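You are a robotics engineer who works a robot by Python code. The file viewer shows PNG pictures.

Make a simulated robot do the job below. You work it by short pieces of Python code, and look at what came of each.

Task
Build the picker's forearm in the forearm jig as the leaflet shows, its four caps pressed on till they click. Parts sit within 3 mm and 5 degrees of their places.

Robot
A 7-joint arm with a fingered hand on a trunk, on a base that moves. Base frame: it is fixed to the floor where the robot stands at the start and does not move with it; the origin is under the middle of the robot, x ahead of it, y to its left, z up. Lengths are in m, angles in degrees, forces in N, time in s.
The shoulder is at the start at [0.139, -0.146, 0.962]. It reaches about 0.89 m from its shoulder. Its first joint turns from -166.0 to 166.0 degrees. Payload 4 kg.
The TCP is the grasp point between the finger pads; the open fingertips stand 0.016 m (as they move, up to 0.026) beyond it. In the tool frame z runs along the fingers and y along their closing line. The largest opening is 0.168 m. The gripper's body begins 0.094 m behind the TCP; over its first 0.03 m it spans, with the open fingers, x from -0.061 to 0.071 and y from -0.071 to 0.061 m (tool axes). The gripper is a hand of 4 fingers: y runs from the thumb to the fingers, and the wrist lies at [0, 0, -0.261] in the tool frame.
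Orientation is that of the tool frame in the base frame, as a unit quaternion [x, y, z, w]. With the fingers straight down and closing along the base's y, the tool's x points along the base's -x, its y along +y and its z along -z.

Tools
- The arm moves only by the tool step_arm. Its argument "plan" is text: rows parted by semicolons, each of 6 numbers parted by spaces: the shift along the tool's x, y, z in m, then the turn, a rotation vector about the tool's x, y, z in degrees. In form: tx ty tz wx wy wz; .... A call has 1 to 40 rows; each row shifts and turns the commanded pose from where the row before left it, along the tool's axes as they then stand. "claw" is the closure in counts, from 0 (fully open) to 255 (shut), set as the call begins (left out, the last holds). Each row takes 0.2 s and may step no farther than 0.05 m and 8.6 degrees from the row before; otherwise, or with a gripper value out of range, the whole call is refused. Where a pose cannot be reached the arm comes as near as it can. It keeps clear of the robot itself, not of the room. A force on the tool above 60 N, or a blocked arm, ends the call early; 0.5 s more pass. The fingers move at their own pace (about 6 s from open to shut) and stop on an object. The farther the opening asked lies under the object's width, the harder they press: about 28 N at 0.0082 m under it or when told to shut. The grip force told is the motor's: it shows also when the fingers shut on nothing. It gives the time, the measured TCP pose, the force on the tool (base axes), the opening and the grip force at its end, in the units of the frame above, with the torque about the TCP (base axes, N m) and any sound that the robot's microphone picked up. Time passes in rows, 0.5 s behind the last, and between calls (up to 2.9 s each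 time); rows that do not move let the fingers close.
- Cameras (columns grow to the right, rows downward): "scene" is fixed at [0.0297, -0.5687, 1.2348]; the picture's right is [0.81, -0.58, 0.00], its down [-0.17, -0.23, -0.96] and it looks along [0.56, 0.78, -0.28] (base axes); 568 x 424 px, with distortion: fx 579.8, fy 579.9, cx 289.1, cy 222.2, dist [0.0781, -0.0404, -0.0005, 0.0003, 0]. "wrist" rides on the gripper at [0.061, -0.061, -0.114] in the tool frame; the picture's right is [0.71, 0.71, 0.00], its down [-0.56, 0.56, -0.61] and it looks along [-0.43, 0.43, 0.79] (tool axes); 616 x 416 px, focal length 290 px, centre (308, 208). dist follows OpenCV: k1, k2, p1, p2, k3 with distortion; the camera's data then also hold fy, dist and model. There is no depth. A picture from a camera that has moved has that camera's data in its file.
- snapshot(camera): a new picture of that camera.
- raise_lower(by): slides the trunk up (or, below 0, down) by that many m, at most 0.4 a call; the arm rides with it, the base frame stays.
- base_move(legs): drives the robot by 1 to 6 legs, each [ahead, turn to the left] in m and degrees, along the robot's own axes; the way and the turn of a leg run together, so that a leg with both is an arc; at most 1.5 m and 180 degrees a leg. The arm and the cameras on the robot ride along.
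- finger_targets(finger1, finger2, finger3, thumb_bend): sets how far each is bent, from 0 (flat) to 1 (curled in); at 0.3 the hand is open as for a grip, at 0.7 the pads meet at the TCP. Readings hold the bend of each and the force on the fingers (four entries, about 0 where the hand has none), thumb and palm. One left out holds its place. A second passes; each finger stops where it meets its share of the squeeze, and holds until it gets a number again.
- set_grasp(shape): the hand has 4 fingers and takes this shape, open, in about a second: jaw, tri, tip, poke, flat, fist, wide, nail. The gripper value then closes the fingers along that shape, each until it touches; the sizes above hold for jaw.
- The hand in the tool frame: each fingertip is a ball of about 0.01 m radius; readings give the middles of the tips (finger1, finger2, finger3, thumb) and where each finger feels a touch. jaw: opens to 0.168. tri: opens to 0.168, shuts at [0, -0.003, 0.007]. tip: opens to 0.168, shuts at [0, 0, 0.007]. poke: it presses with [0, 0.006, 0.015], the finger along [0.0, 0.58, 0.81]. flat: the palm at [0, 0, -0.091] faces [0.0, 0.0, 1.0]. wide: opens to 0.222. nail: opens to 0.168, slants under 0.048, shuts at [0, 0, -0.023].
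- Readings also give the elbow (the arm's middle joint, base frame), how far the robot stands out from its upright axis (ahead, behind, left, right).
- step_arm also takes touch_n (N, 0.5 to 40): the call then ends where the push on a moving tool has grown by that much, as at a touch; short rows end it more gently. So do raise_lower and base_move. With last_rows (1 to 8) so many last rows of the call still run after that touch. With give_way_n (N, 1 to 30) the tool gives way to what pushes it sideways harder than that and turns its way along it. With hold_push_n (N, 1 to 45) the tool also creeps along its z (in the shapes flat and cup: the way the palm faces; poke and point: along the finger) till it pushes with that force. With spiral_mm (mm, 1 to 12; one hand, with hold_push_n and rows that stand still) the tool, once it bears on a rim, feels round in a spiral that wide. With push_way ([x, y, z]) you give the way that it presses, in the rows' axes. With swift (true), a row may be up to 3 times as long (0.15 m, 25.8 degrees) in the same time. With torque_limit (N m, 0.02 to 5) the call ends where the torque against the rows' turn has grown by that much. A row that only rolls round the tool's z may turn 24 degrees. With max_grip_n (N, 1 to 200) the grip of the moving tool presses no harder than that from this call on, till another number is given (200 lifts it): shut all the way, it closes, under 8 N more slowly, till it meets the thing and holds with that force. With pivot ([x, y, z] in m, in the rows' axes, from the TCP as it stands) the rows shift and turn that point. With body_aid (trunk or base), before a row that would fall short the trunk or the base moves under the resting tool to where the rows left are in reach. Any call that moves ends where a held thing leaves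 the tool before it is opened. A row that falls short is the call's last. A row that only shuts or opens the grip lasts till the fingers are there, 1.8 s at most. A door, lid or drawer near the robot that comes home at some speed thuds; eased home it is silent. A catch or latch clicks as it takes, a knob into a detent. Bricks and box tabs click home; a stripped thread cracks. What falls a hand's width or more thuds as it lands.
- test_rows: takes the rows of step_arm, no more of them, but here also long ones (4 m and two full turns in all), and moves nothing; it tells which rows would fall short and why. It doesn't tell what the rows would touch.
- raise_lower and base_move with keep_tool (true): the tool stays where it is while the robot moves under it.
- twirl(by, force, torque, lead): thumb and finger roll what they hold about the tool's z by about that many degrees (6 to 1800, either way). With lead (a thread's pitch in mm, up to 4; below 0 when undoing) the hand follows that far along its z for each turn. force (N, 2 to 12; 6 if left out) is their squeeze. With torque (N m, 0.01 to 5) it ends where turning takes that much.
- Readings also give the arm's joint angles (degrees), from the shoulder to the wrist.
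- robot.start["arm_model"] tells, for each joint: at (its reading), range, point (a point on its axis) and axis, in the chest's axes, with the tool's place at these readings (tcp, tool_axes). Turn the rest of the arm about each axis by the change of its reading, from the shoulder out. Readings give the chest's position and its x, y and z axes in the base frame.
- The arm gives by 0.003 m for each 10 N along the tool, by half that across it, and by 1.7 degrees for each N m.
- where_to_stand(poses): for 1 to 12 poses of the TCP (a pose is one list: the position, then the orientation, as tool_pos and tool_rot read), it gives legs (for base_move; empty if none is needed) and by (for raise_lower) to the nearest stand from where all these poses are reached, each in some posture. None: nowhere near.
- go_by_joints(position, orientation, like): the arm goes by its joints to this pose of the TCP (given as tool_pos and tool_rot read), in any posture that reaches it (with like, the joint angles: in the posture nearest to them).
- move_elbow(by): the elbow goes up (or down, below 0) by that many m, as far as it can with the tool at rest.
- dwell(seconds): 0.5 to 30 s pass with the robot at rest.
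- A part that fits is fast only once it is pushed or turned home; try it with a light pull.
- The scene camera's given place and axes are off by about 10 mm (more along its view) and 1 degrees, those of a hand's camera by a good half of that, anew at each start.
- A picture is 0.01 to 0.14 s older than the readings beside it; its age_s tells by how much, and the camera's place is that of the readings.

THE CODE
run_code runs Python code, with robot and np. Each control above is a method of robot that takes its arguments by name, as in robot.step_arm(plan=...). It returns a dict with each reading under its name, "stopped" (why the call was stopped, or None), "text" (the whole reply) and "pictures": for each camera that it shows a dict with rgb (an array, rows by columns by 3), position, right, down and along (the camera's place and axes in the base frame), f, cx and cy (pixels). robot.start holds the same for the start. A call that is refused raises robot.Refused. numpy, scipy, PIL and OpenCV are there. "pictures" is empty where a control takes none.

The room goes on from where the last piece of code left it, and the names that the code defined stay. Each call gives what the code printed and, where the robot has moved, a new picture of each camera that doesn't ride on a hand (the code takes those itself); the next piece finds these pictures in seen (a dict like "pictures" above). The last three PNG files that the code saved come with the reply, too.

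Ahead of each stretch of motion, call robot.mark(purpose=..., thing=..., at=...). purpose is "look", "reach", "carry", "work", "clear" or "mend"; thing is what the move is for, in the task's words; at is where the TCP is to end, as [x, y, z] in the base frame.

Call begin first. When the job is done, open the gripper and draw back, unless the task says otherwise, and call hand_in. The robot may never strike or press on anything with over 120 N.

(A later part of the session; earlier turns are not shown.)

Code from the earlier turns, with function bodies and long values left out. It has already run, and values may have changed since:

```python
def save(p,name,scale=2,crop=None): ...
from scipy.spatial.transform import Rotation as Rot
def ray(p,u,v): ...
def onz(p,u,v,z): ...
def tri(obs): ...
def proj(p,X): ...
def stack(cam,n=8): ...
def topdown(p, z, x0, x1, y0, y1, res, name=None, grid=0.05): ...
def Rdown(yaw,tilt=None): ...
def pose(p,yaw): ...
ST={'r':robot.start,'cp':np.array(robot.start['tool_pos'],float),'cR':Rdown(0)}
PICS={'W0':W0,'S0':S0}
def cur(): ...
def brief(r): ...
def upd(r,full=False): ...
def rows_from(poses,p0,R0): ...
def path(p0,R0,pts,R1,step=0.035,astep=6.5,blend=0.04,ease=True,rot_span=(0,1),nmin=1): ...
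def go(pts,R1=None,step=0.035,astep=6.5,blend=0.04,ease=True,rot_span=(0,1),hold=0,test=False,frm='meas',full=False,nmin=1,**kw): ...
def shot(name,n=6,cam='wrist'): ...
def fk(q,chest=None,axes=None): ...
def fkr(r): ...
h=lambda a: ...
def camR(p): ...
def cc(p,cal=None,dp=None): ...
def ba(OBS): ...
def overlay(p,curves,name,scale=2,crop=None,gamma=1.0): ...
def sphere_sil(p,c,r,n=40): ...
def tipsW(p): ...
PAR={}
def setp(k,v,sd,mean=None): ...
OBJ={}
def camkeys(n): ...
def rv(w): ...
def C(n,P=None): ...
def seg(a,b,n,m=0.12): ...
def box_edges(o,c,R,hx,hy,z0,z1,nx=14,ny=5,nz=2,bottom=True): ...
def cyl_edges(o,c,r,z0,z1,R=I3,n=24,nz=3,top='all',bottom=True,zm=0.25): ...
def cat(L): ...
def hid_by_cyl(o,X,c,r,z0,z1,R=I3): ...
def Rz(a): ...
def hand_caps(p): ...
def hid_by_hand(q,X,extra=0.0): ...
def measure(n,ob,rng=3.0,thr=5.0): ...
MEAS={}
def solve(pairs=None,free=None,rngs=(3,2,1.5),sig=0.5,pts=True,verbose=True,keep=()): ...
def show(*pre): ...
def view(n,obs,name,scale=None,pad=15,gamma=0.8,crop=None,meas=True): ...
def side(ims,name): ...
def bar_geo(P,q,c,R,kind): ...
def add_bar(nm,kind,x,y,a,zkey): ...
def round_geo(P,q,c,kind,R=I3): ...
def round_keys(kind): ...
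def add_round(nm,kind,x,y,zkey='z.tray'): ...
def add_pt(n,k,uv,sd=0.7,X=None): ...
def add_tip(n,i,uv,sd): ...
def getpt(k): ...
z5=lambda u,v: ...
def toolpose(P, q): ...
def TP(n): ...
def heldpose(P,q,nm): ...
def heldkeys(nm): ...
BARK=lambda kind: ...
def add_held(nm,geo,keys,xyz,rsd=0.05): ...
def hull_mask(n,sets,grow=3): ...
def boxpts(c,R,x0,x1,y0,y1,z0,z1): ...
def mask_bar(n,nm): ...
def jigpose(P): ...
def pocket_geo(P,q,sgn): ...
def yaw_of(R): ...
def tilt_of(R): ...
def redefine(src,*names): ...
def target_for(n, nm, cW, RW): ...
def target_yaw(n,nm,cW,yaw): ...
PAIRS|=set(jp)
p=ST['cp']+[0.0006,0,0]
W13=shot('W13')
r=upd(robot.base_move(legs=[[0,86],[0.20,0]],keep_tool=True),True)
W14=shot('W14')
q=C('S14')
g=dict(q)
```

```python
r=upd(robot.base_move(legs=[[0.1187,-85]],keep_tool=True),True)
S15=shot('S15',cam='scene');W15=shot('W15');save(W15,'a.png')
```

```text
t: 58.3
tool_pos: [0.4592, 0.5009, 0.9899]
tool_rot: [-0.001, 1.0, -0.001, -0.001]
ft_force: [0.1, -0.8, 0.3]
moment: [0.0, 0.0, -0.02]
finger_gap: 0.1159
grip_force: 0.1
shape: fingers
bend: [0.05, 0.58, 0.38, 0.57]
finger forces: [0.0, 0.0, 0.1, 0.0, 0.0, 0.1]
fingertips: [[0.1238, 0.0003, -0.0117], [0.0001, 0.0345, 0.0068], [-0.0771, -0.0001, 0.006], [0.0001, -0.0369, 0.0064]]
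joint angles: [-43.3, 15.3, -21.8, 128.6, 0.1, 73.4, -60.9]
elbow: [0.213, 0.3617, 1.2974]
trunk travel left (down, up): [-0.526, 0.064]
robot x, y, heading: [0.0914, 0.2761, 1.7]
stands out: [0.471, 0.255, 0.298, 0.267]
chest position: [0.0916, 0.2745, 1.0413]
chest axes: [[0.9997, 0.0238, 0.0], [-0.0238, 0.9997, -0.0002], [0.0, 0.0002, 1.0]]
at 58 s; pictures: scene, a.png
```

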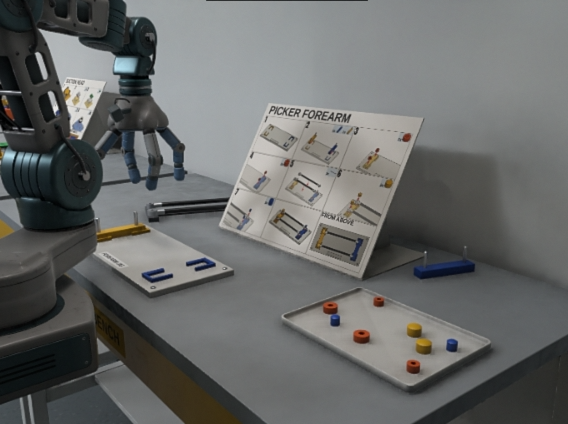

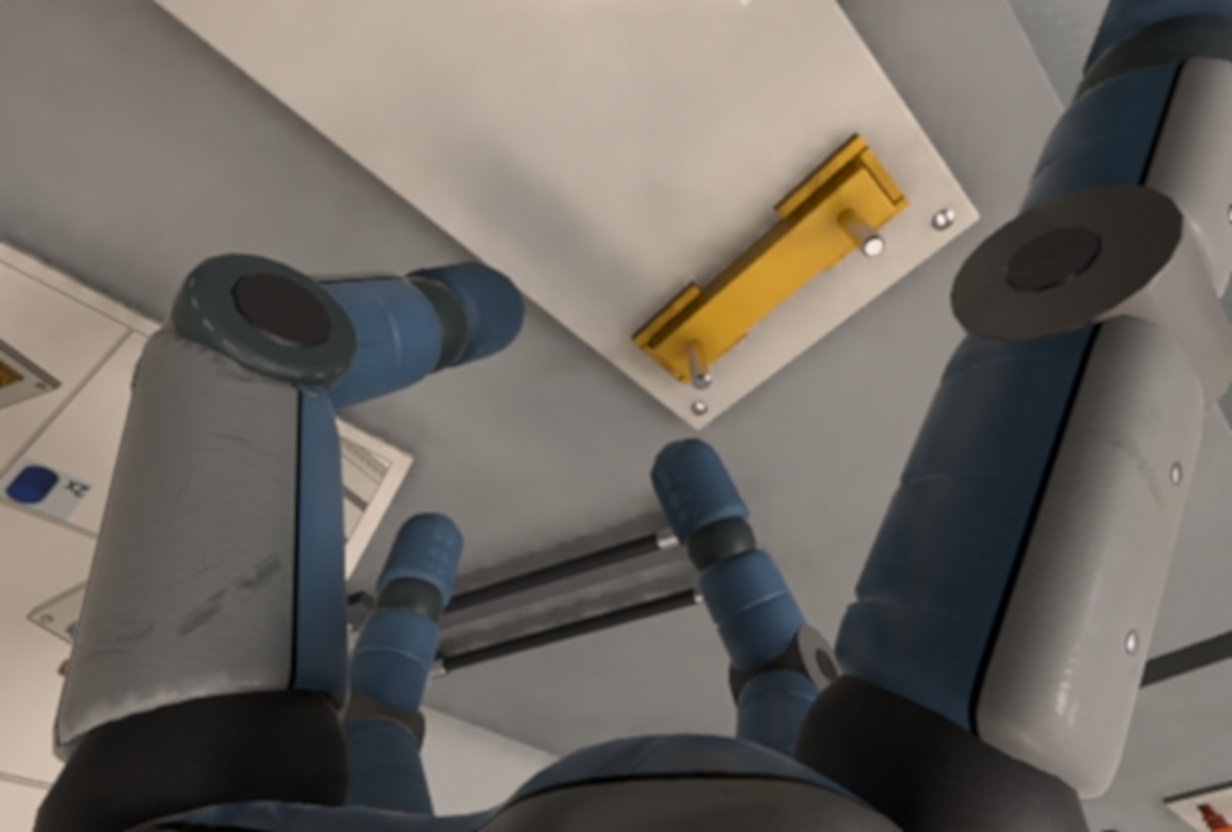

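```python
add_bar('Yj','Y',0.427,0.5646,1.6,'J.z')
def barj_geo(P,q,nm,kind,zlo=None):
    o=q['position'];c=np.array([P[nm+'.x'],P[nm+'.y'],P['J.z']]);R=Rz(P[nm+'.a']);hh=P['bar.h']
    X,T,V=bar_geo(P,q,c,R,kind);V&=X[:,2]>c[2]+hh-0.0005
    return X,T,V
OBJ['Yj']['fn']=lambda P,q:barj_geo(P,q,'Yj','Y')
jp=[(n,o) for n in('W13','W15') for o in('Yj','plate')]+[('S14',o) for o in('Yj','pB','plate','Bb')];PAIRS|=set(jp);solve(rngs=(2.5,1.5));show('Yj','Bb','W13','W15','J.')
print(TP('W13')[0],TP('W15')[0])
LA=np.array([0.674,0.103,0.8485]);LB=np.array([0.6324,0.512,0.8485]);LT=np.array([0.826,0.119,1.112])
def d_leaf(X):
    u=LB-LA;v=LT-LA;a=np.clip((X-LA)@u/(u@u),0,1);b=np.clip((X-LA)@v/(v@v),0,1)
    return np.linalg.norm(X-(LA+a[:,None]*u+b[:,None]*v),axis=1)
def hand_spheres(p,R,tips=None):
    q={'tp':p,'tq':R.as_quat(),'tips':np.array(ST['r']['fingertips'] if tips is None else tips)};S=[];Rr=[];N=[]
    for i,(a,b,r_) in enumerate(hand_caps(q)[:-1]):
        for s in np.linspace(0,1,6): S.append(a+s*(b-a));Rr.append([0.013,0.0135,0.011][i%3]);N.append('f%d.%d'%(i//3+1,i%3))
    for c,r_,n in[([0,0,-0.125],0.063,'body'),([0,0,-0.17],0.045,'body'),([0,0,-0.21],0.045,'neck'),([0,0,-0.261],0.062,'wrist'),([0.066,-0.066,-0.125],0.025,'cam')]: S.append(p+R.apply(c));Rr.append(r_);N.append(n)
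    return np.array(S),np.array(Rr),N
def clearance(pts,R1,tips=None,p0=None,R0=None,**kw):
    best={}
    for p,R in path(ST['cp'] if p0 is None else p0,ST['cR'] if R0 is None else R0,np.atleast_2d(pts),R1,step=0.01,astep=2,**kw):
        S,Rr,N=hand_spheres(p,R,tips)
        for k,d in{'leaf':d_leaf(S)-Rr,'wall':0.9095-0.029*S[:,1]-S[:,0]-Rr,'table':S[:,2]-Rr-0.8485}.items():
            i=d.argmin()
            if k not in best or d[i]<best[k][0]: best[k]=(round(float(d[i]),4),N[i],p.round(3))
    print(best);return best
def Rtilt(yaw,t): return Rot.from_euler('z',yaw,degrees=True)*Rot.from_euler('y',-t,degrees=True)*Rdown(0)
bx,by,ba=PAR['Bb.x'],PAR['Bb.y'],np.degrees(PAR['Bb.a'])
for t in(0,4,6):
    pts=[[0.53,0.16,0.98],[0.66,-0.005,0.95],[bx-0.008,by-0.002,0.925]]
    clearance(pts,Rtilt(ba,t),blend=0.08);clearance([[bx,by,0.87]],Rtilt(ba,t),p0=np.array(pts[-1]),R0=Rtilt(ba,t))
    go(pts+[[bx,by,0.87]],Rtilt(ba,t),frm='cmd',blend=0.02,test=True)
```

```text
n 3340 median |r| px 0.204
Yj.x=0.4265(0.4)  Yj.y=0.5638(0.4)  Yj.a=0.0258(2.4)
Bb.x=0.8145(0.7)  Bb.y=0.0400(0.5)  Bb.a=-0.2963(3.8)
W13.d0=-0.0001(0.2)  W13.d1=0.0001(0.2)  W13.d2=-0.0000(0.2)  W13.d3=0.0002(0.6)  W13.d4=0.0003(0.7)  W13.d5=-0.0004(0.6)
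W15.d0=-0.0000(0.2)  W15.d1=-0.0002(0.2)  W15.d2=-0.0000(0.2)  W15.d3=-0.0002(0.6)  W15.d4=-0.0001(0.7)  W15.d5=0.0001(0.6)
J.x=0.4303(0.4)  J.y=0.4339(0.4)  J.z=0.8592(0.5)  J.a=0.0270(0.7)  J.d=0.2602(0.2)  J.il=0.1113(0.2)  J.iw=0.0257(0.2)  J.t=0.0055(0.1)  J.g=0.0440(0.4)  J.h=0.0065(0.2)  J.hx=0.0796(0.1)  J.hy=0.1797(0.1)
[0.461  0.5013 0.9892] [0.461  0.5018 0.9889]
{'leaf': (0.0158, 'body', array([0.806, 0.038, 0.925])), 'wall': (0.0114, 'f3.1', array([0.806, 0.038, 0.925])), 'table': (0.0587, 'f2.2', array([0.806, 0.038, 0.925]))}
{'leaf': (0.016, 'body', array([0.807, 0.038, 0.922])), 'wall': (0.0034, 'f3.1', array([0.814, 0.04 , 0.87 ])), 'table': (0.0037, 'f2.2', array([0.814, 0.04 , 0.87 ]))}
24 rows: every row is in reach
fingertips at the last pose, as now bent (base frame): [[0.697, 0.077, 0.882], [0.826, 0.075, 0.863], [0.89, 0.019, 0.864], [0.805, 0.006, 0.863]]
{'leaf': (0.0121, 'body', array([0.806, 0.038, 0.925])), 'wall': (0.0151, 'f3.1', array([0.806, 0.038, 0.925])), 'table': (0.0587, 'f2.2', array([0.806, 0.038, 0.925]))}
{'leaf': (0.0121, 'body', array([0.807, 0.038, 0.922])), 'wall': (0.007, 'f3.1', array([0.814, 0.04 , 0.87 ])), 'table': (0.0037, 'f2.2', array([0.814, 0.04 , 0.87 ]))}
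24 rows: every row is in reach
fingertips at the last pose, as now bent (base frame): [[0.697, 0.078, 0.873], [0.827, 0.075, 0.863], [0.89, 0.019, 0.869], [0.806, 0.006, 0.863]]
{'leaf': (0.0105, 'body', array([0.806, 0.038, 0.925])), 'wall': (0.017, 'f3.1', array([0.806, 0.038, 0.925])), 'table': (0.0587, 'f2.2', array([0.806, 0.038, 0.925]))}
{'leaf': (0.0103, 'body', array([0.808, 0.038, 0.916])), 'wall': (0.009, 'f3.1', array([0.814, 0.04 , 0.87 ])), 'table': (0.0037, 'f2.2', array([0.814, 0.04 , 0.87 ]))}
24 rows: every row is in reach
fingertips at the last pose, as now bent (base frame): [[0.697, 0.078, 0.869], [0.827, 0.075, 0.863], [0.89, 0.019, 0.872], [0.806, 0.006, 0.863]]
at 58 s; pictures: scene
```

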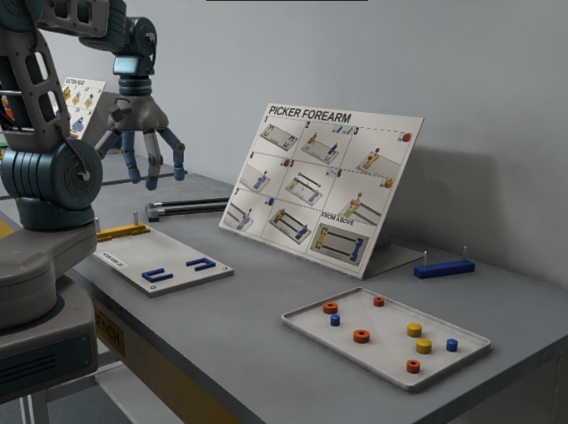

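```python
robot.mark(purpose='reach',thing='blue bar',at=[bx,by,0.87])
r=go([[0.53,0.16,0.98],[0.64,0.0,0.955],[0.73,0.012,0.94]],Rtilt(ba,3),frm='cmd',blend=0.08,step=0.04,full=True)
W16=shot('W16');S16=shot('S16',cam='scene')
PAIRS|={('W16','Bb')};solve(rngs=(3,1.5));show('Bb','w','W16','pin')
q=C('W16');t=np.linspace(0,1,60)[:,None]
wall=np.c_[0.9095-0.029*(t*0.5-0.15),t*0.5-0.15,0*t+0.8485]
X,T,V=OBJ['Bb']['fn'](PAR,q)
overlay(q,[X[V],wall,LA+t*(LT-LA)],'a.png',2,gamma=0.6);print(TP('W16')[0])
```

```text
t: 62.8
tool_pos: [0.7316, 0.0151, 0.9399]
tool_rot: [0.146, 0.989, -0.006, 0.022]
ft_force: [-0.4, 0.7, -0.3]
moment: [0.02, 0.0, 0.02]
finger_gap: 0.1159
grip_force: 0.1
shape: fingers
bend: [0.05, 0.58, 0.38, 0.57]
finger forces: [0.0, 0.0, 0.1, 0.1, 0.1, 0.0]
fingertips: [[0.1238, 0.0003, -0.0117], [0.0001, 0.0345, 0.0068], [-0.0771, -0.0001, 0.006], [0.0001, -0.0369, 0.0064]]
joint angles: [13.8, 16.4, 34.4, 70.2, -0.9, 72.8, -101.1]
elbow: [0.4692, 0.1559, 1.2392]
joints allow a turn about the tool's z of: [270.0, -70.0]
trunk travel left (down, up): [-0.526, 0.064]
robot x, y, heading: [0.0914, 0.2761, 1.7]
stands out: [0.727, 0.255, 0.267, 0.357]
chest position: [0.0914, 0.2743, 1.0413]
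chest axes: [[0.9997, 0.0243, 0.0001], [-0.0243, 0.9997, 0.0], [-0.0001, 0.0, 1.0]]
n 3432 median |r| px 0.207
Bb.x=0.8159(0.6)  Bb.y=0.0399(0.4)  Bb.a=-0.2969(2.3)
w0=0.0043(0.3)  w1=-0.0026(0.3)  w2=-0.0008(0.6)  w3=-0.0058(0.7)  w4=0.0027(0.7)  w5=0.0055(0.7)
W16.d0=-0.0004(0.3)  W16.d1=0.0002(0.2)  W16.d2=-0.0002(0.3)  W16.d3=0.0000(0.7)  W16.d4=0.0002(0.7)  W16.d5=0.0001(0.7)
pin.rY=0.0038(0.0)  pin.rB=0.0020(0.1)  pin.hY=0.0442(0.2)  pin.hB=0.0447(0.3)
[0.7317 0.0141 0.9403]
at 63 s; pictures: scene, a.png
```

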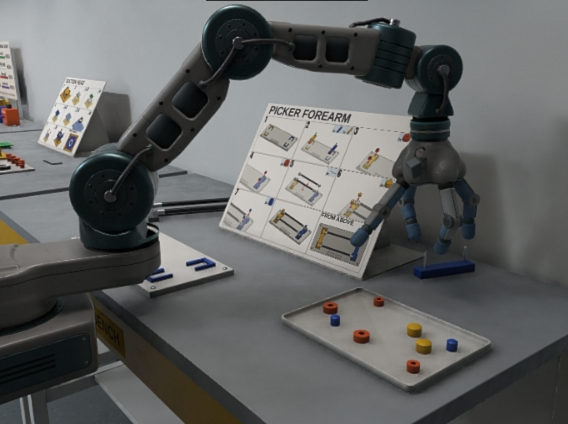

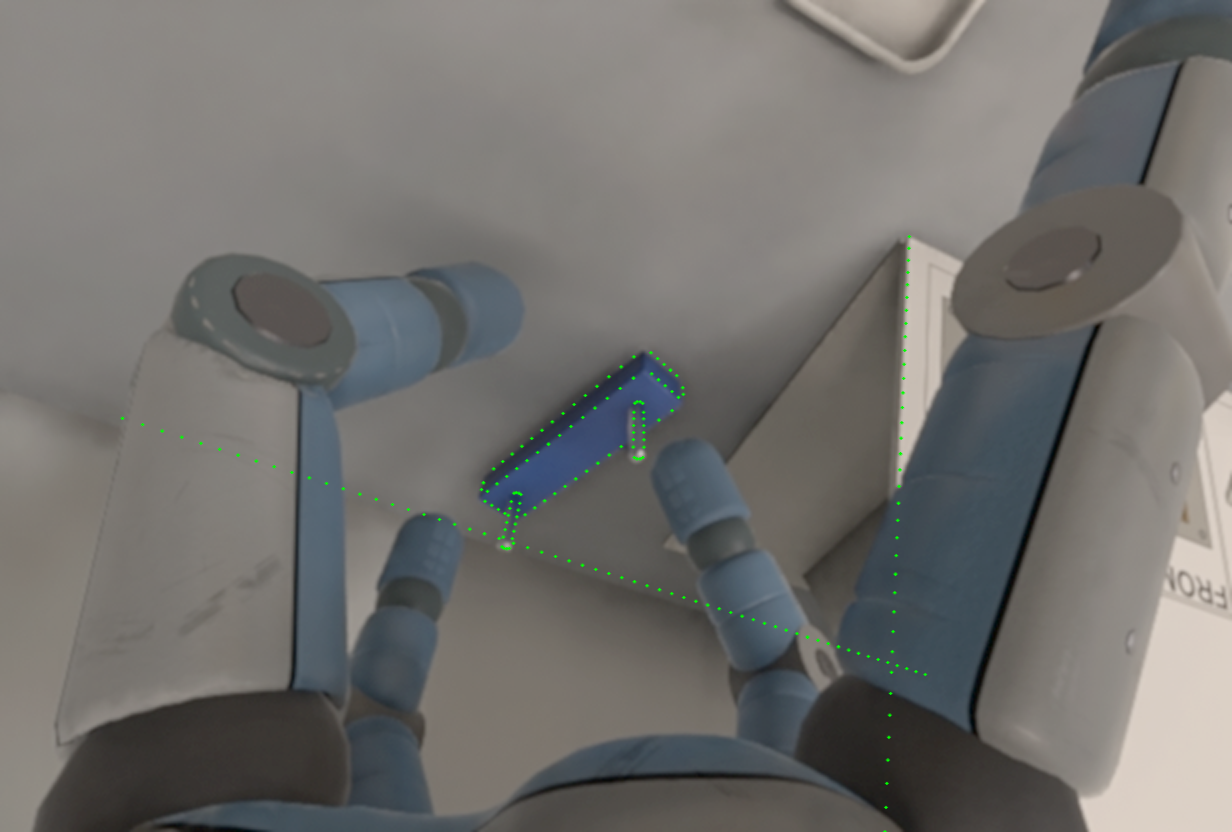

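```python
def sync(n):
    p,R=TP(n);ST['cp']=p.copy();ST['cR']=Rot.from_matrix(R);PICS[n]['cp']=p.copy();PICS[n]['cq']=ST['cR'].as_quat()
sync('W16');print((ST['cR']*Rtilt(ba,3).inv()).as_rotvec(degrees=True))
bx,by,ba=PAR['Bb.x'],PAR['Bb.y'],np.degrees(PAR['Bb.a']);u=np.array([np.cos(np.radians(ba)),np.sin(np.radians(ba)),0])
g=np.array([bx,by,0.8702])-0.003*u+0.0005*np.array([-u[1],u[0],0])
r=go([g+[0,0,0.055],g+[0,0,0.025]],Rtilt(ba,3),frm='cmd',blend=0.02,step=0.015)
W17=shot('W17');PAIRS.add(('W17','Bb'));solve([('W17','Bb')],free=lambda k:k.startswith('W17'),pts=False);show('W17');sync('W17');print(ST['cp']-g,len(MEAS['W17','Bb'][0]))
view('W17',['Bb'],'a.png',2,crop=(0,0,616,416),gamma=0.6)
assert len(MEAS['W17','Bb'][0])>30 and not r['stopped']
r=go(g,Rtilt(ba,3),frm='cmd',step=0.008,touch_n=3)
upd(robot.finger_targets(finger2=0.76,thumb_bend=0.76),True)
W18=shot('W18');view('W18',['Bb'],'b.png',2,crop=(0,0,616,416),gamma=0.6);
```

```text
[-0.1471  0.402   0.2095]
t 65.1 stop: None pos [0.8126, 0.041, 0.8959] ypr [-16.82  -2.99  -0.91] F [0.3, 0.7, 0.6] M [0.02, 0.0, 0.01] gap 0.1159 grip 0.1
    joints allow a turn about the tool's z of : [260.0, -80.0]
n 79 median |r| px 0.471
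W17.d0=-0.0001(0.1)  W17.d1=0.0002(0.1)  W17.d2=-0.0002(0.2)  W17.d3=0.0000(0.7)  W17.d4=-0.0001(0.7)  W17.d5=0.0000(0.7)
[-0.0004  0.0003  0.0253] 79
t 66.8 stop: None pos [0.8139, 0.0411, 0.8695] ypr [-17.29  -3.1   -0.94] F [-0.1, 0.4, -0.6] M [-0.01, -0.03, 0.02] gap 0.1159 grip 0.1
    joints allow a turn about the tool's z of : [270.0, -80.0]
t: 68.1
tool_pos: [0.8131, 0.0399, 0.8722]
tool_rot: [0.15, 0.988, -0.003, 0.028]
ft_force: [-0.5, -0.8, 2.0]
mean force: [-0.09, -0.22, 0.33]
moment: [-0.01, -0.05, 0.01]
finger_gap: 0.1107
grip_force: 10.2
shape: fingers
bend: [0.05, 0.62, 0.38, 0.69]
finger forces: [0.0, 9.7, 0.0, 0.0, 10.7, 0.1]
fingertips: [[0.1238, 0.0003, -0.0117], [-0.0007, 0.0252, 0.0078], [-0.0771, -0.0001, 0.006], [-0.0002, -0.0131, 0.0063]]
touch: [-, [-0.0005, 0.0181, 0.0076], -, [0.0009, -0.0054, 0.0073]]
joint angles: [14.8, 8.5, 55.7, 47.2, -1.1, 73.9, -93.5]
elbow: [0.5329, 0.1487, 1.1614]
trunk travel left (down, up): [-0.526, 0.064]
robot x, y, heading: [0.0914, 0.2761, 1.7]
stands out: [0.808, 0.255, 0.267, 0.315]
chest position: [0.0914, 0.2743, 1.0413]
chest axes: [[0.9997, 0.0242, 0.0001], [-0.0242, 0.9997, 0.0001], [-0.0001, -0.0001, 1.0]]
at 68 s; pictures: scene, a.png, b.png
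```

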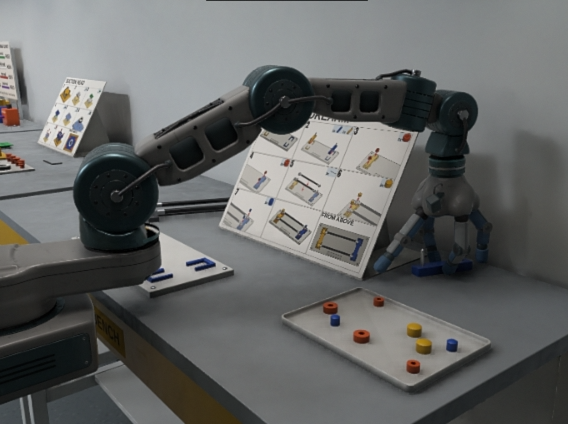

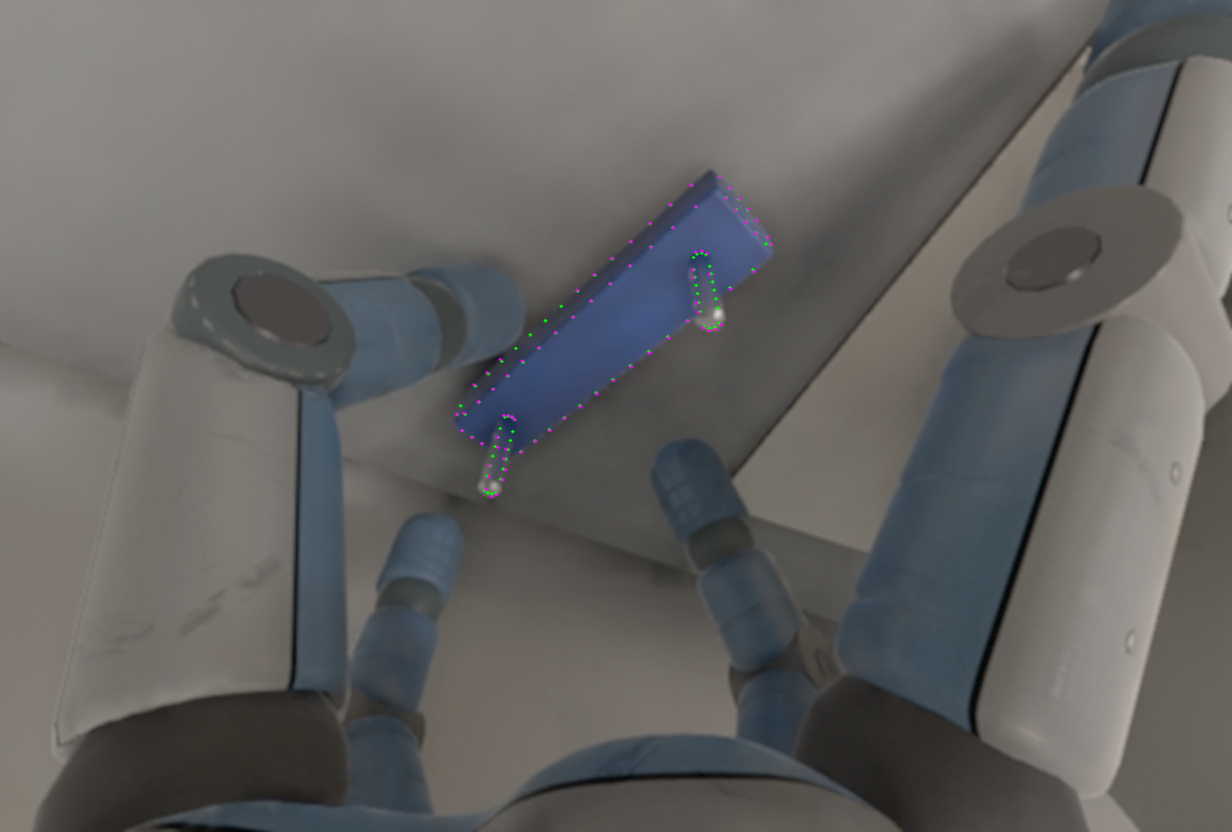

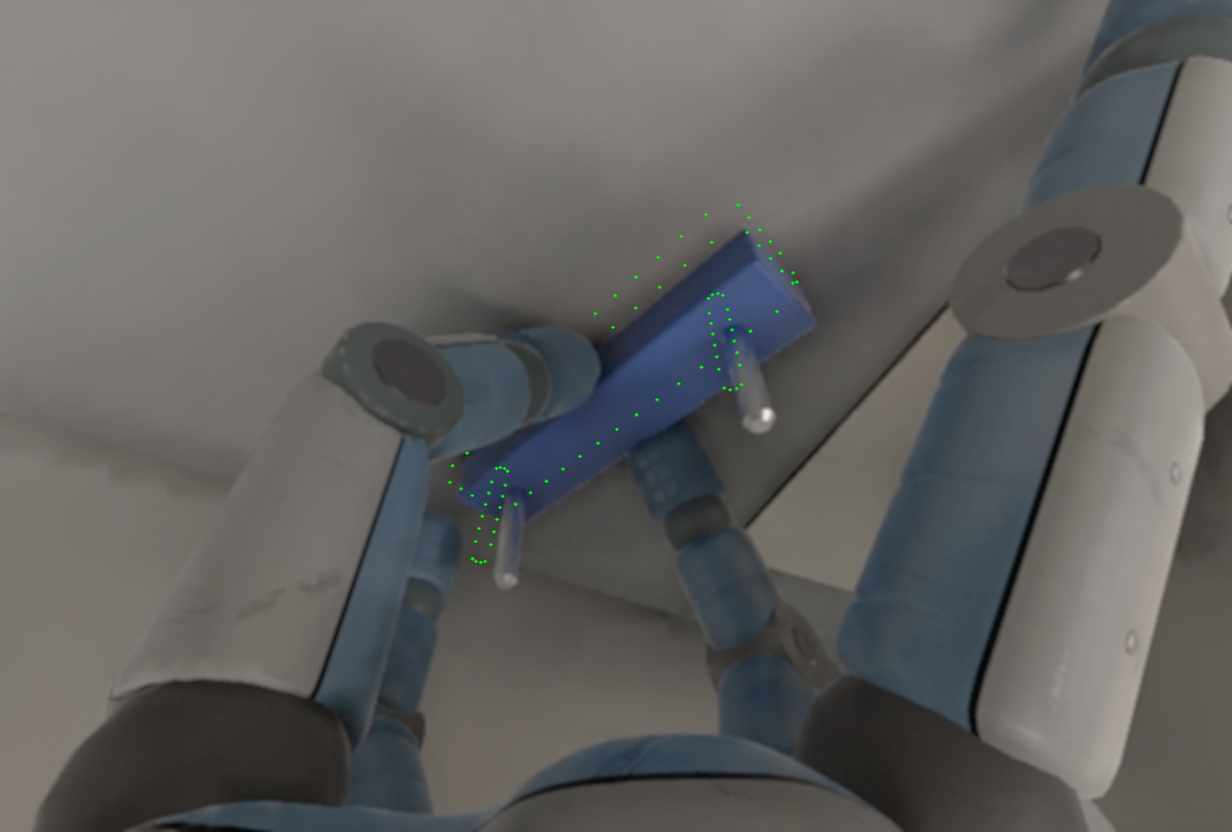

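```python
cj,Rj=jigpose(PAR);cB=cj+Rj@[0,-PAR['J.d']/2,0]
robot.mark(purpose='carry',thing='blue bar',at=[cB[0],cB[1],0.882])
r=go([g+[0,0,0.04],[0.73,0.012,0.925]],frm='cmd',blend=0.025,step=0.015)
W19=shot('W19');S19=shot('S19',cam='scene');S19['w']='W19'
setp('pin.rB',0.003,0.001)
add_held('hB',lambda P,q,c,R:bar_geo(P,q,c,R,'B'),BARK('B'),[-0.002,0.007,0.021],0.1);PAR['hB.ry']=0.05;PAR['hB.rx']=-0.05
solve([('W19','hB')],free=lambda k:k.startswith('hB'),rngs=(8,6,4,2,1.5),pts=False);show('hB')
view('W19',['hB'],'a.png',4,crop=(180,60,480,320),gamma=0.6);save(S19,'b.png',5,(330,160,520,300))
```

```text
t 70.8 stop: None pos [0.7308, 0.0112, 0.925] ypr [-17.29  -3.1   -0.94] F [0.6, 0.4, -1.7] M [-0.02, -0.03, 0.0] gap 0.1108 grip 9.6
    touch : [None, [-0.0003, 0.0186, 0.0079], None, [-0.0003, -0.0055, 0.0073]]
    joints allow a turn about the tool's z of : [270.0, -70.0]
n 65 median |r| px 0.282
hB.x=-0.0016(0.1)  hB.rx=-0.1187(6.2)  hB.y=0.0072(0.2)  hB.ry=0.0558(2.7)  hB.z=0.0224(0.2)  hB.rz=-0.0120(2.4)
at 71 s; pictures: scene, a.png, b.png
```

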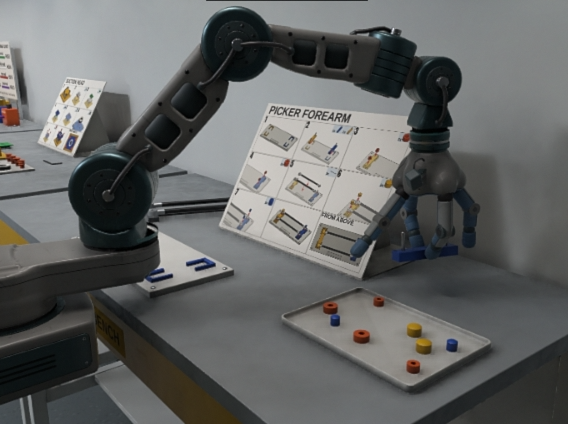

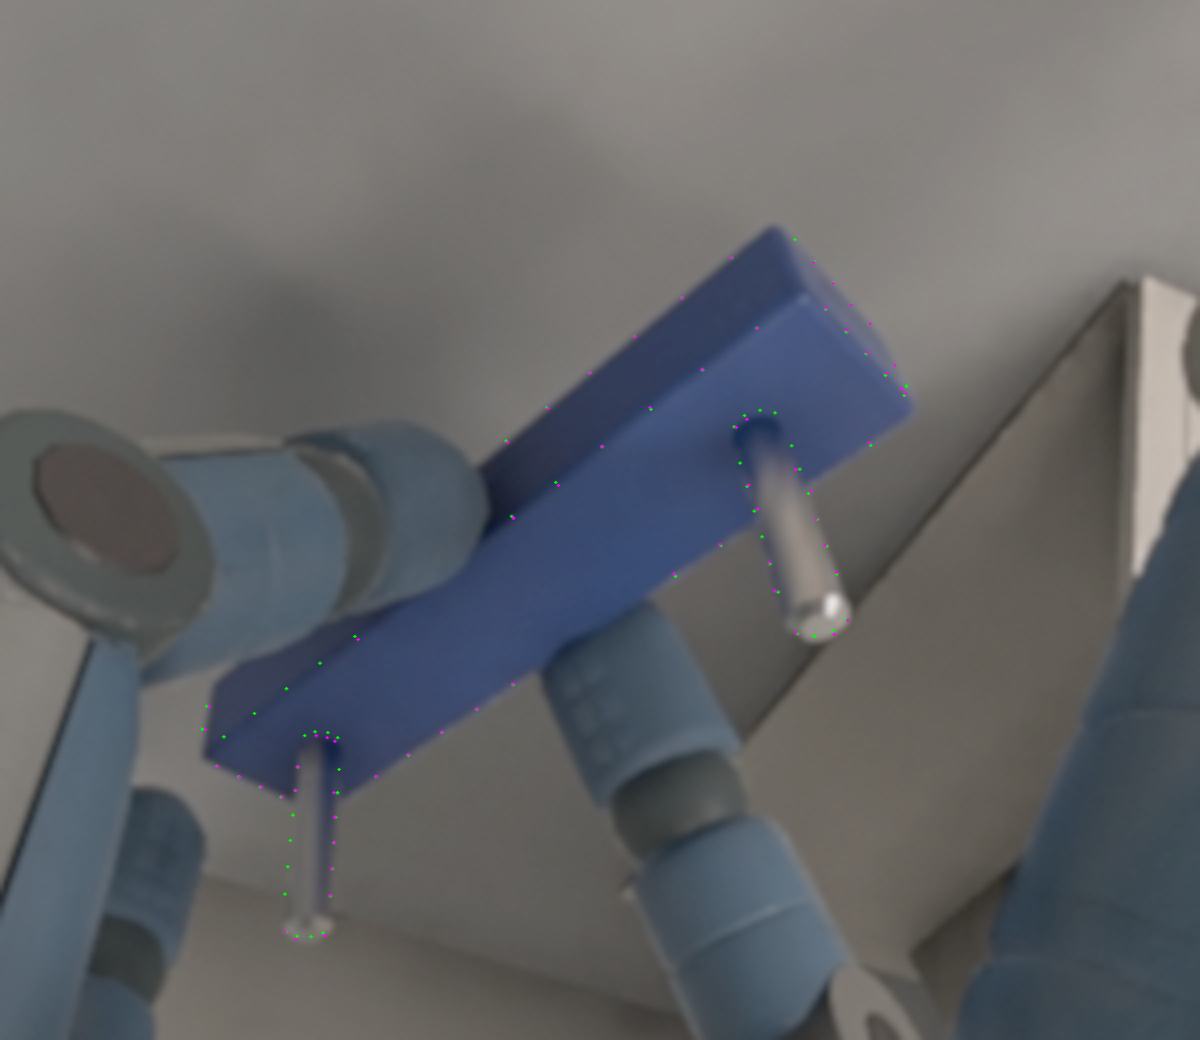

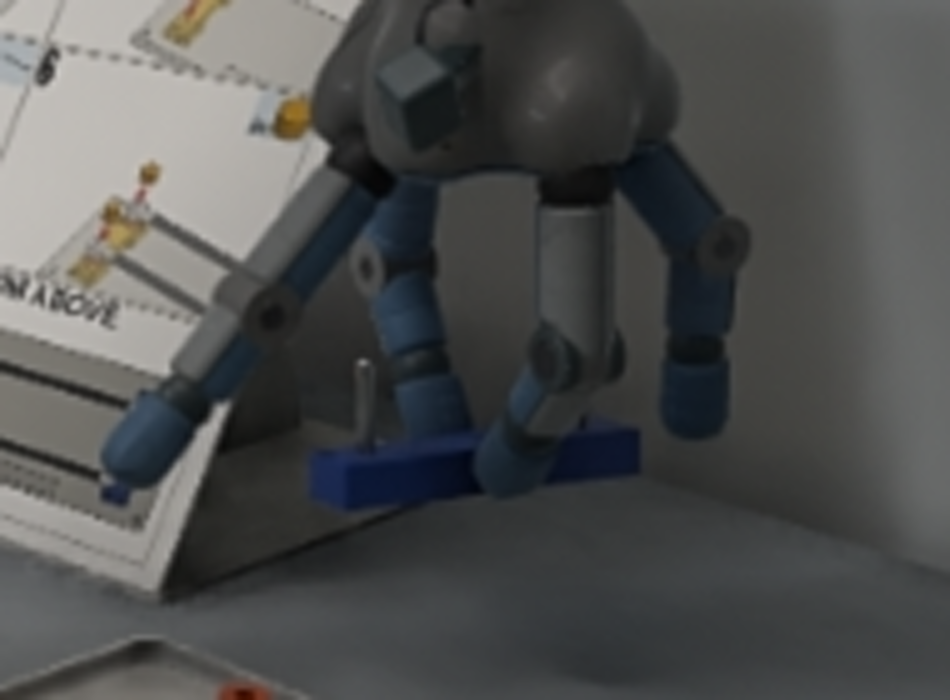

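```python
sync('W19')
p,Rn=target_for('W19','hB',cB+[0,0,0.03],Rj)
pts=[[0.61,0.0,0.94],[0.50,0.16,0.95],p]
b=clearance(pts,Rn,blend=0.08);t=go(pts,Rn,frm='cmd',blend=0.08,test=True)
assert b['leaf'][0]>0.008 and 'every row' in t
r=go(pts,Rn,frm='cmd',blend=0.08,step=0.035,full=True)
W20=shot('W20');S20=shot('S20',cam='scene');mask_bar('W20','hB')
setp('pin.rB',0.0026,0.0003)
jp=[('W20','pB'),('W20','plate'),('W20','hB'),('W19','hB')];PAIRS|=set(jp);solve(rngs=(3,2,1.5));show('hB','W20','pin')
c,R=heldpose(PAR,C('W20'),'hB');cj,Rj=jigpose(PAR);cB=cj+Rj@[0,-PAR['J.d']/2,0];print(c-cB,yaw_of(R)-yaw_of(Rj),tilt_of(R))
view('W20',['pB','plate','hB'],'b.png',4,crop=(180,40,480,320))
t=np.linspace(0,2*np.pi,60)
overlay(C('S16'),[np.c_[0.313+0.06*np.cos(t),0.240+0.06*np.sin(t),0*t+z] for z in(0.90,0.92,0.96)],'a.png',5,(0,200,240,340),0.7);
```

```text
{'leaf': (0.0305, 'f2.1', array([0.727, 0.012, 0.925])), 'wall': (0.0948, 'f3.1', array([0.727, 0.012, 0.925])), 'table': (0.0428, 'f4.2', array([0.431, 0.294, 0.91 ]))}
16 rows: every row is in reach
fingertips at the last pose, as now bent (base frame): [[0.307, 0.287, 0.916], [0.43, 0.32, 0.905], [0.508, 0.296, 0.909], [0.432, 0.282, 0.903]]
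t: 74.5
tool_pos: [0.4312, 0.2926, 0.9099]
tool_rot: [-0.019, 0.998, 0.057, 0.025]
ft_force: [0.2, 0.5, -1.6]
moment: [-0.03, 0.01, -0.01]
finger_gap: 0.1108
grip_force: 10.0
shape: fingers
bend: [0.05, 0.62, 0.38, 0.69]
finger forces: [0.0, 10.1, 0.1, 0.0, 10.1, 0.0]
fingertips: [[0.1238, 0.0003, -0.0117], [0.0003, 0.0265, 0.0091], [-0.0771, -0.0001, 0.006], [-0.0001, -0.012, 0.0066]]
touch: [-, [0.0001, 0.0194, 0.0085], -, [0.0001, -0.0056, 0.0087]]
joint angles: [-39.1, 86.3, -23.3, 147.0, -12.6, 58.5, -127.3]
elbow: [0.2277, 0.4323, 1.2972]
joints allow a turn about the tool's z of: [10.0, -40.0]
trunk travel left (down, up): [-0.526, 0.064]
robot x, y, heading: [0.0914, 0.2761, 1.7]
stands out: [0.434, 0.255, 0.267, 0.267]
chest position: [0.0906, 0.2749, 1.0419]
chest axes: [[0.9997, 0.0243, -0.0002], [-0.0243, 0.9997, 0.0003], [0.0002, -0.0003, 1.0]]
n 3734 median |r| px 0.204
hB.x=-0.0014(0.4)  hB.rx=-0.1381(4.4)  hB.y=0.0069(0.4)  hB.ry=0.0596(2.3)  hB.z=0.0221(0.5)  hB.rz=-0.0094(2.1)
W20.d0=-0.0004(0.2)  W20.d1=-0.0002(0.2)  W20.d2=-0.0005(0.2)  W20.d3=-0.0003(0.7)  W20.d4=0.0002(0.7)  W20.d5=0.0003(0.7)
pin.rY=0.0038(0.0)  pin.rB=0.0026(0.0)  pin.hY=0.0441(0.2)  pin.hB=0.0448(0.2)
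[-0.0001 -0.0018  0.0301] 0.013254447416907622 [-1.2864  0.5323]
at 75 s; pictures: scene, b.png, a.png
```

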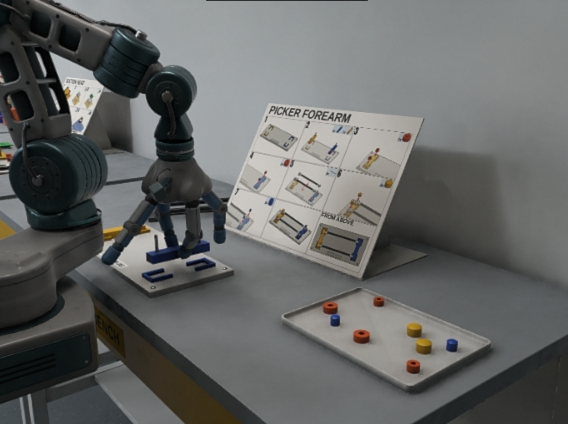

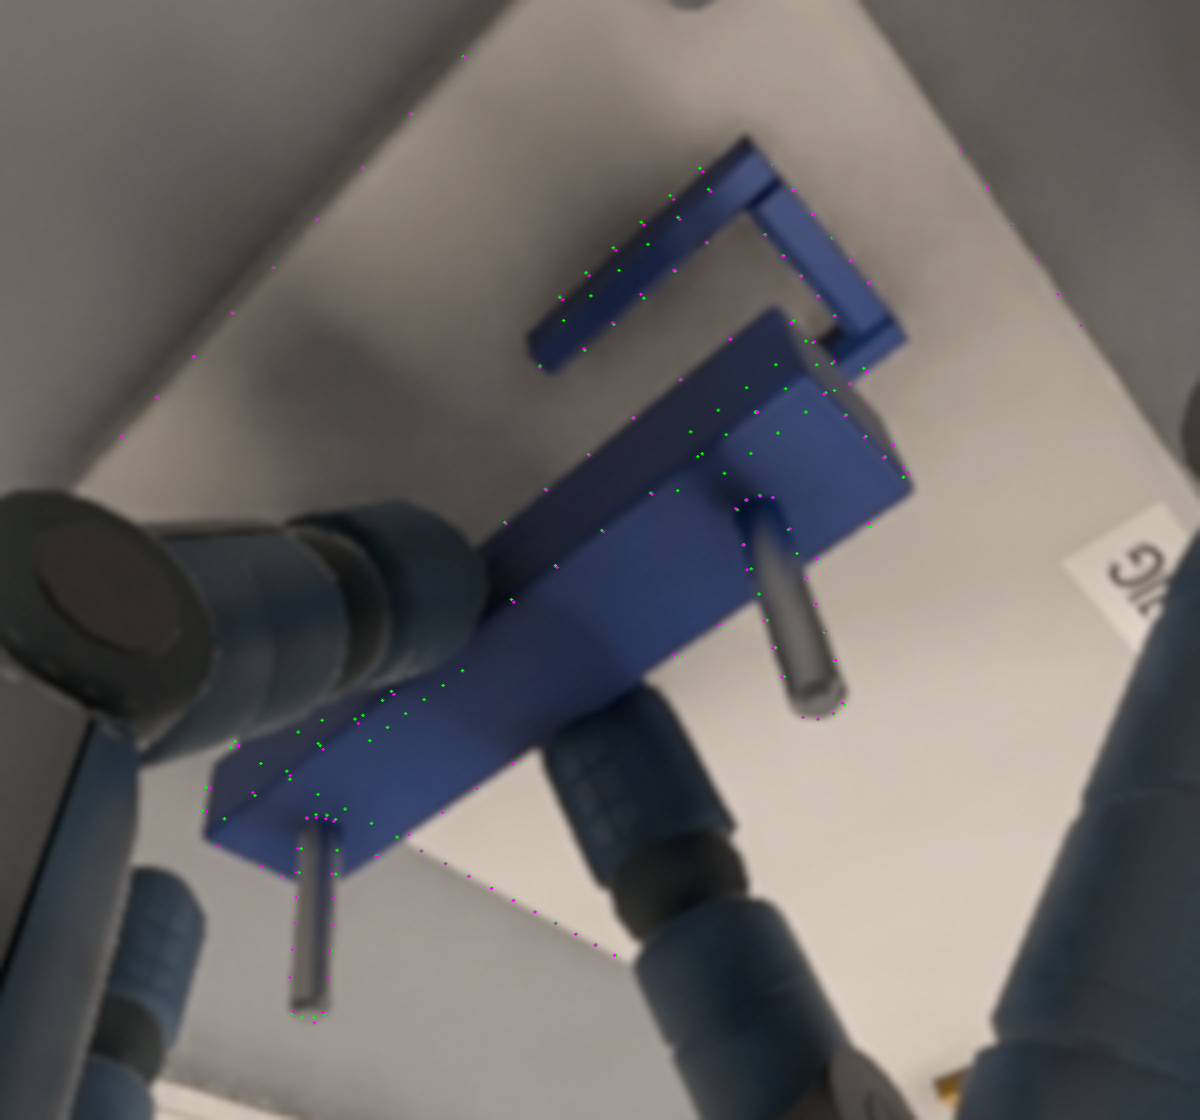

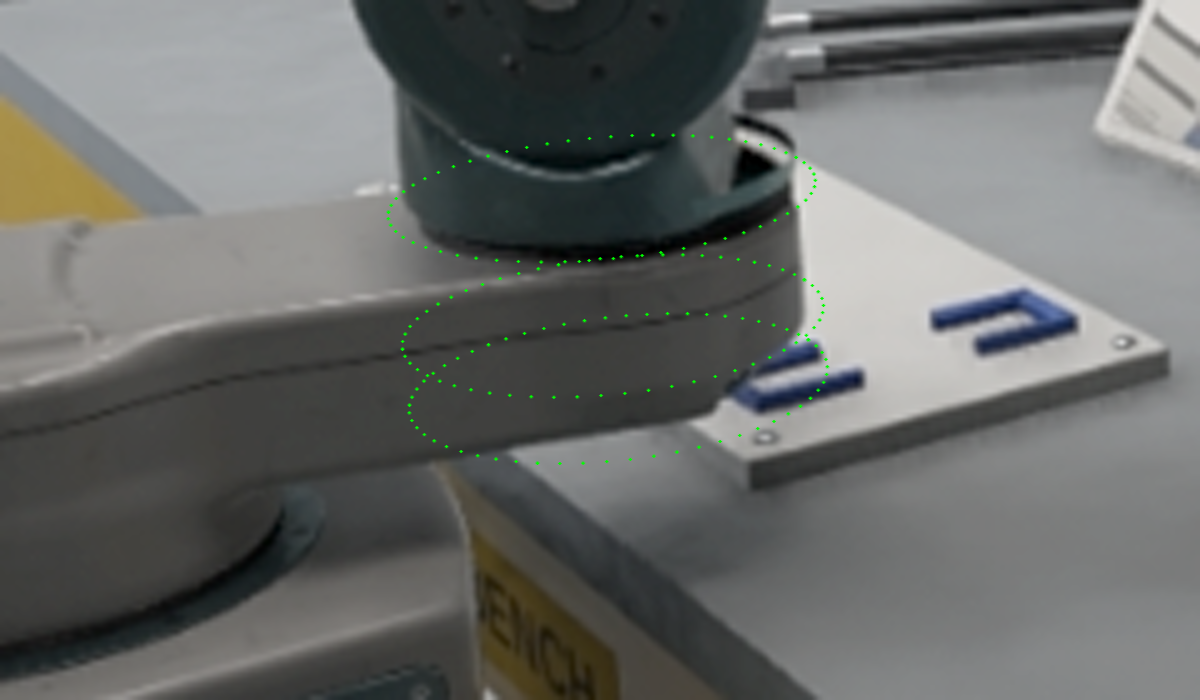

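```python
sync('W20')
p,Rn=target_yaw('W20','hB',cB+[0,0,0.0095],yaw_of(Rj))
t=go([p,p+[0,0,-0.01]],Rn,frm='cmd',blend=0.001,step=0.005,test=True);assert 'every row' in t
r=go(p,Rn,frm='cmd',step=0.01);print(r['joint angles'])
W21=shot('W21');mask_bar('W21','hB')
jp=[('W21','pB'),('W21','plate'),('W21','hB')];PAIRS|=set(jp);solve(rngs=(2.5,1.5))
c,R=heldpose(PAR,C('W21'),'hB');cj,Rj=jigpose(PAR);cB=cj+Rj@[0,-PAR['J.d']/2,0];print(c-cB,yaw_of(R)-yaw_of(Rj),tilt_of(R))
view('W21',['pB','plate','hB'],'b.png',4,crop=(180,40,480,320));
```

```text
9 rows: every row is in reach
fingertips at the last pose, as now bent (base frame): [[0.307, 0.289, 0.885], [0.431, 0.321, 0.874], [0.508, 0.298, 0.878], [0.432, 0.284, 0.872]]
t 75.8 stop: None pos [0.4318, 0.295, 0.8909] ypr [ 2.34 -2.74  6.59] F [-0.7, -0.6, -1.4] M [-0.04, 0.0, 0.01] gap 0.1108 grip 9.7
    touch : [None, [0.0009, 0.0188, 0.0078], None, [0.0002, -0.0044, 0.0081]]
    joints allow a turn about the tool's z of : [300.0, -40.0]
[-42.2, 88.3, -18.2, 147.9, -10.9, 52.6, -128.4]
n 3862 median |r| px 0.212
[0.0003 0.0006 0.0087] 0.18414944279138878 [-1.4629  0.6415]
at 76 s; pictures: scene, b.png
```

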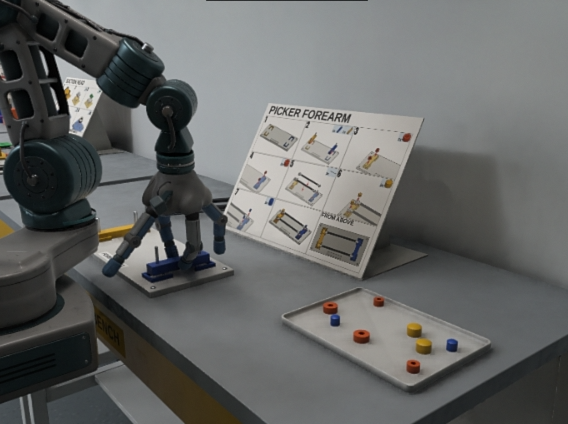

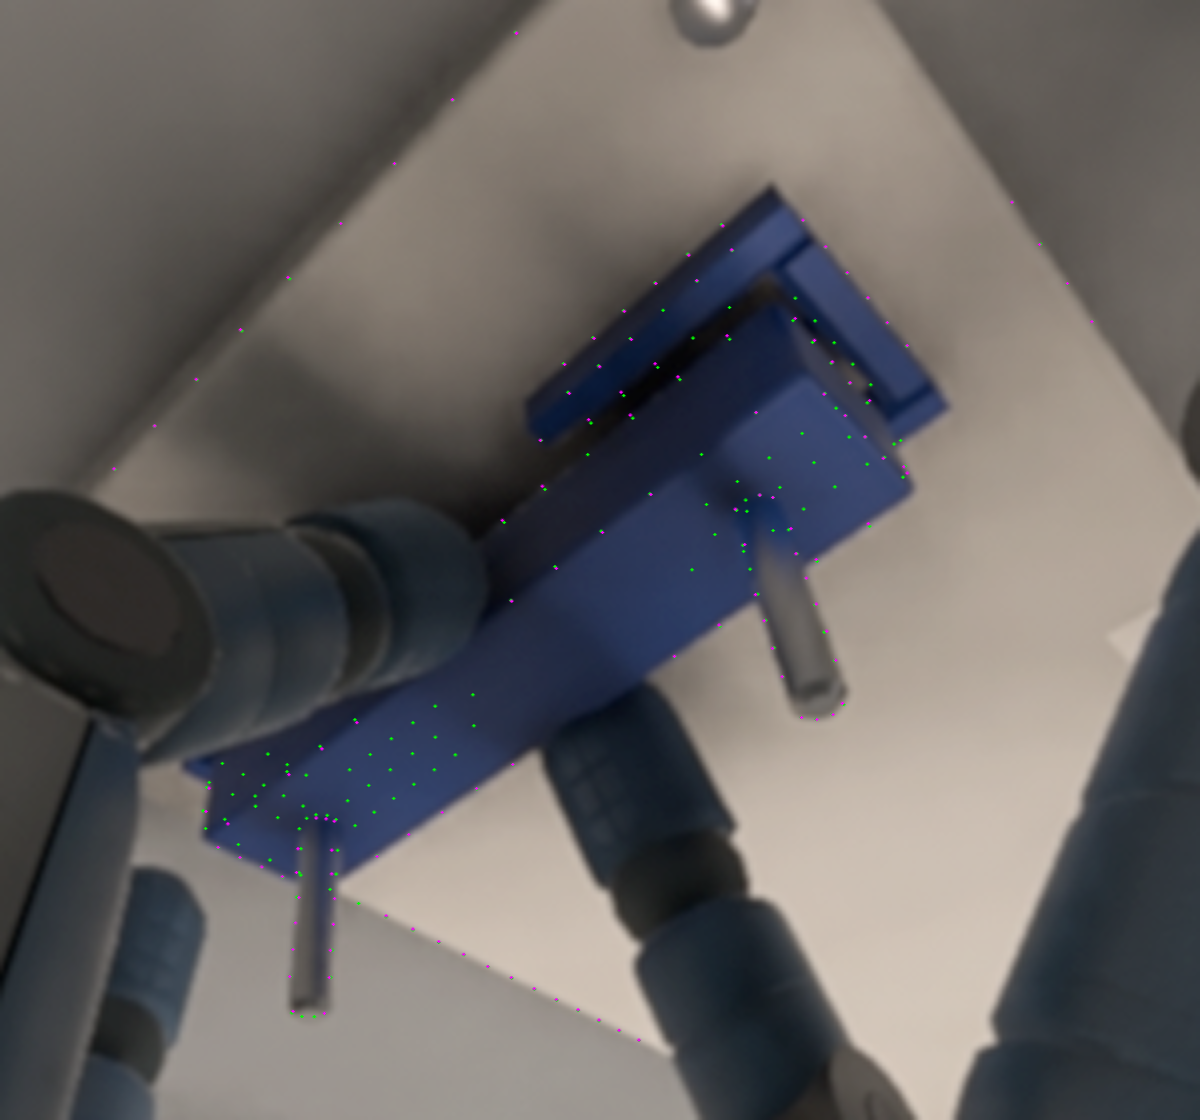

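```python
sync('W21')
p=ST['cp']+[-0.0003,-0.0004,0]
r=go([p+[0,0,-0.002],p+[0,0,-0.0088]],frm='cmd',step=0.0025,blend=0.001,touch_n=3);print(r['joint angles'])
W22=shot('W22');mask_bar('W22','hB')
solve([('W22','pB'),('W22','plate')],free=lambda k:k.startswith(('W22')),pts=False)
c,R=heldpose(PAR,C('W22'),'hB');print(c-cB,yaw_of(R)-yaw_of(Rj),tilt_of(R))
view('W22',['pB','plate','hB'],'b.png',4,crop=(180,40,480,320));
```

```text
t 77.3 stop: None pos [0.43, 0.2936, 0.882] ypr [ 2.34 -2.74  6.59] F [0.1, 0.4, -0.2] M [0.01, -0.01, -0.02] gap 0.1108 grip 10.2
    touch : [None, [0.0, 0.0192, 0.0078], None, [0.0002, -0.0047, 0.0078]]
    joints allow a turn about the tool's z of : [300.0, -40.0]
[-55.6, 100.9, -8.2, 140.6, -10.3, 49.8, -128.2]
n 48 median |r| px 0.099
[-0.0004  0.0003  0.0007] 0.16940142425729054 [-1.4509  0.5368]
at 77 s; pictures: scene, b.png
```

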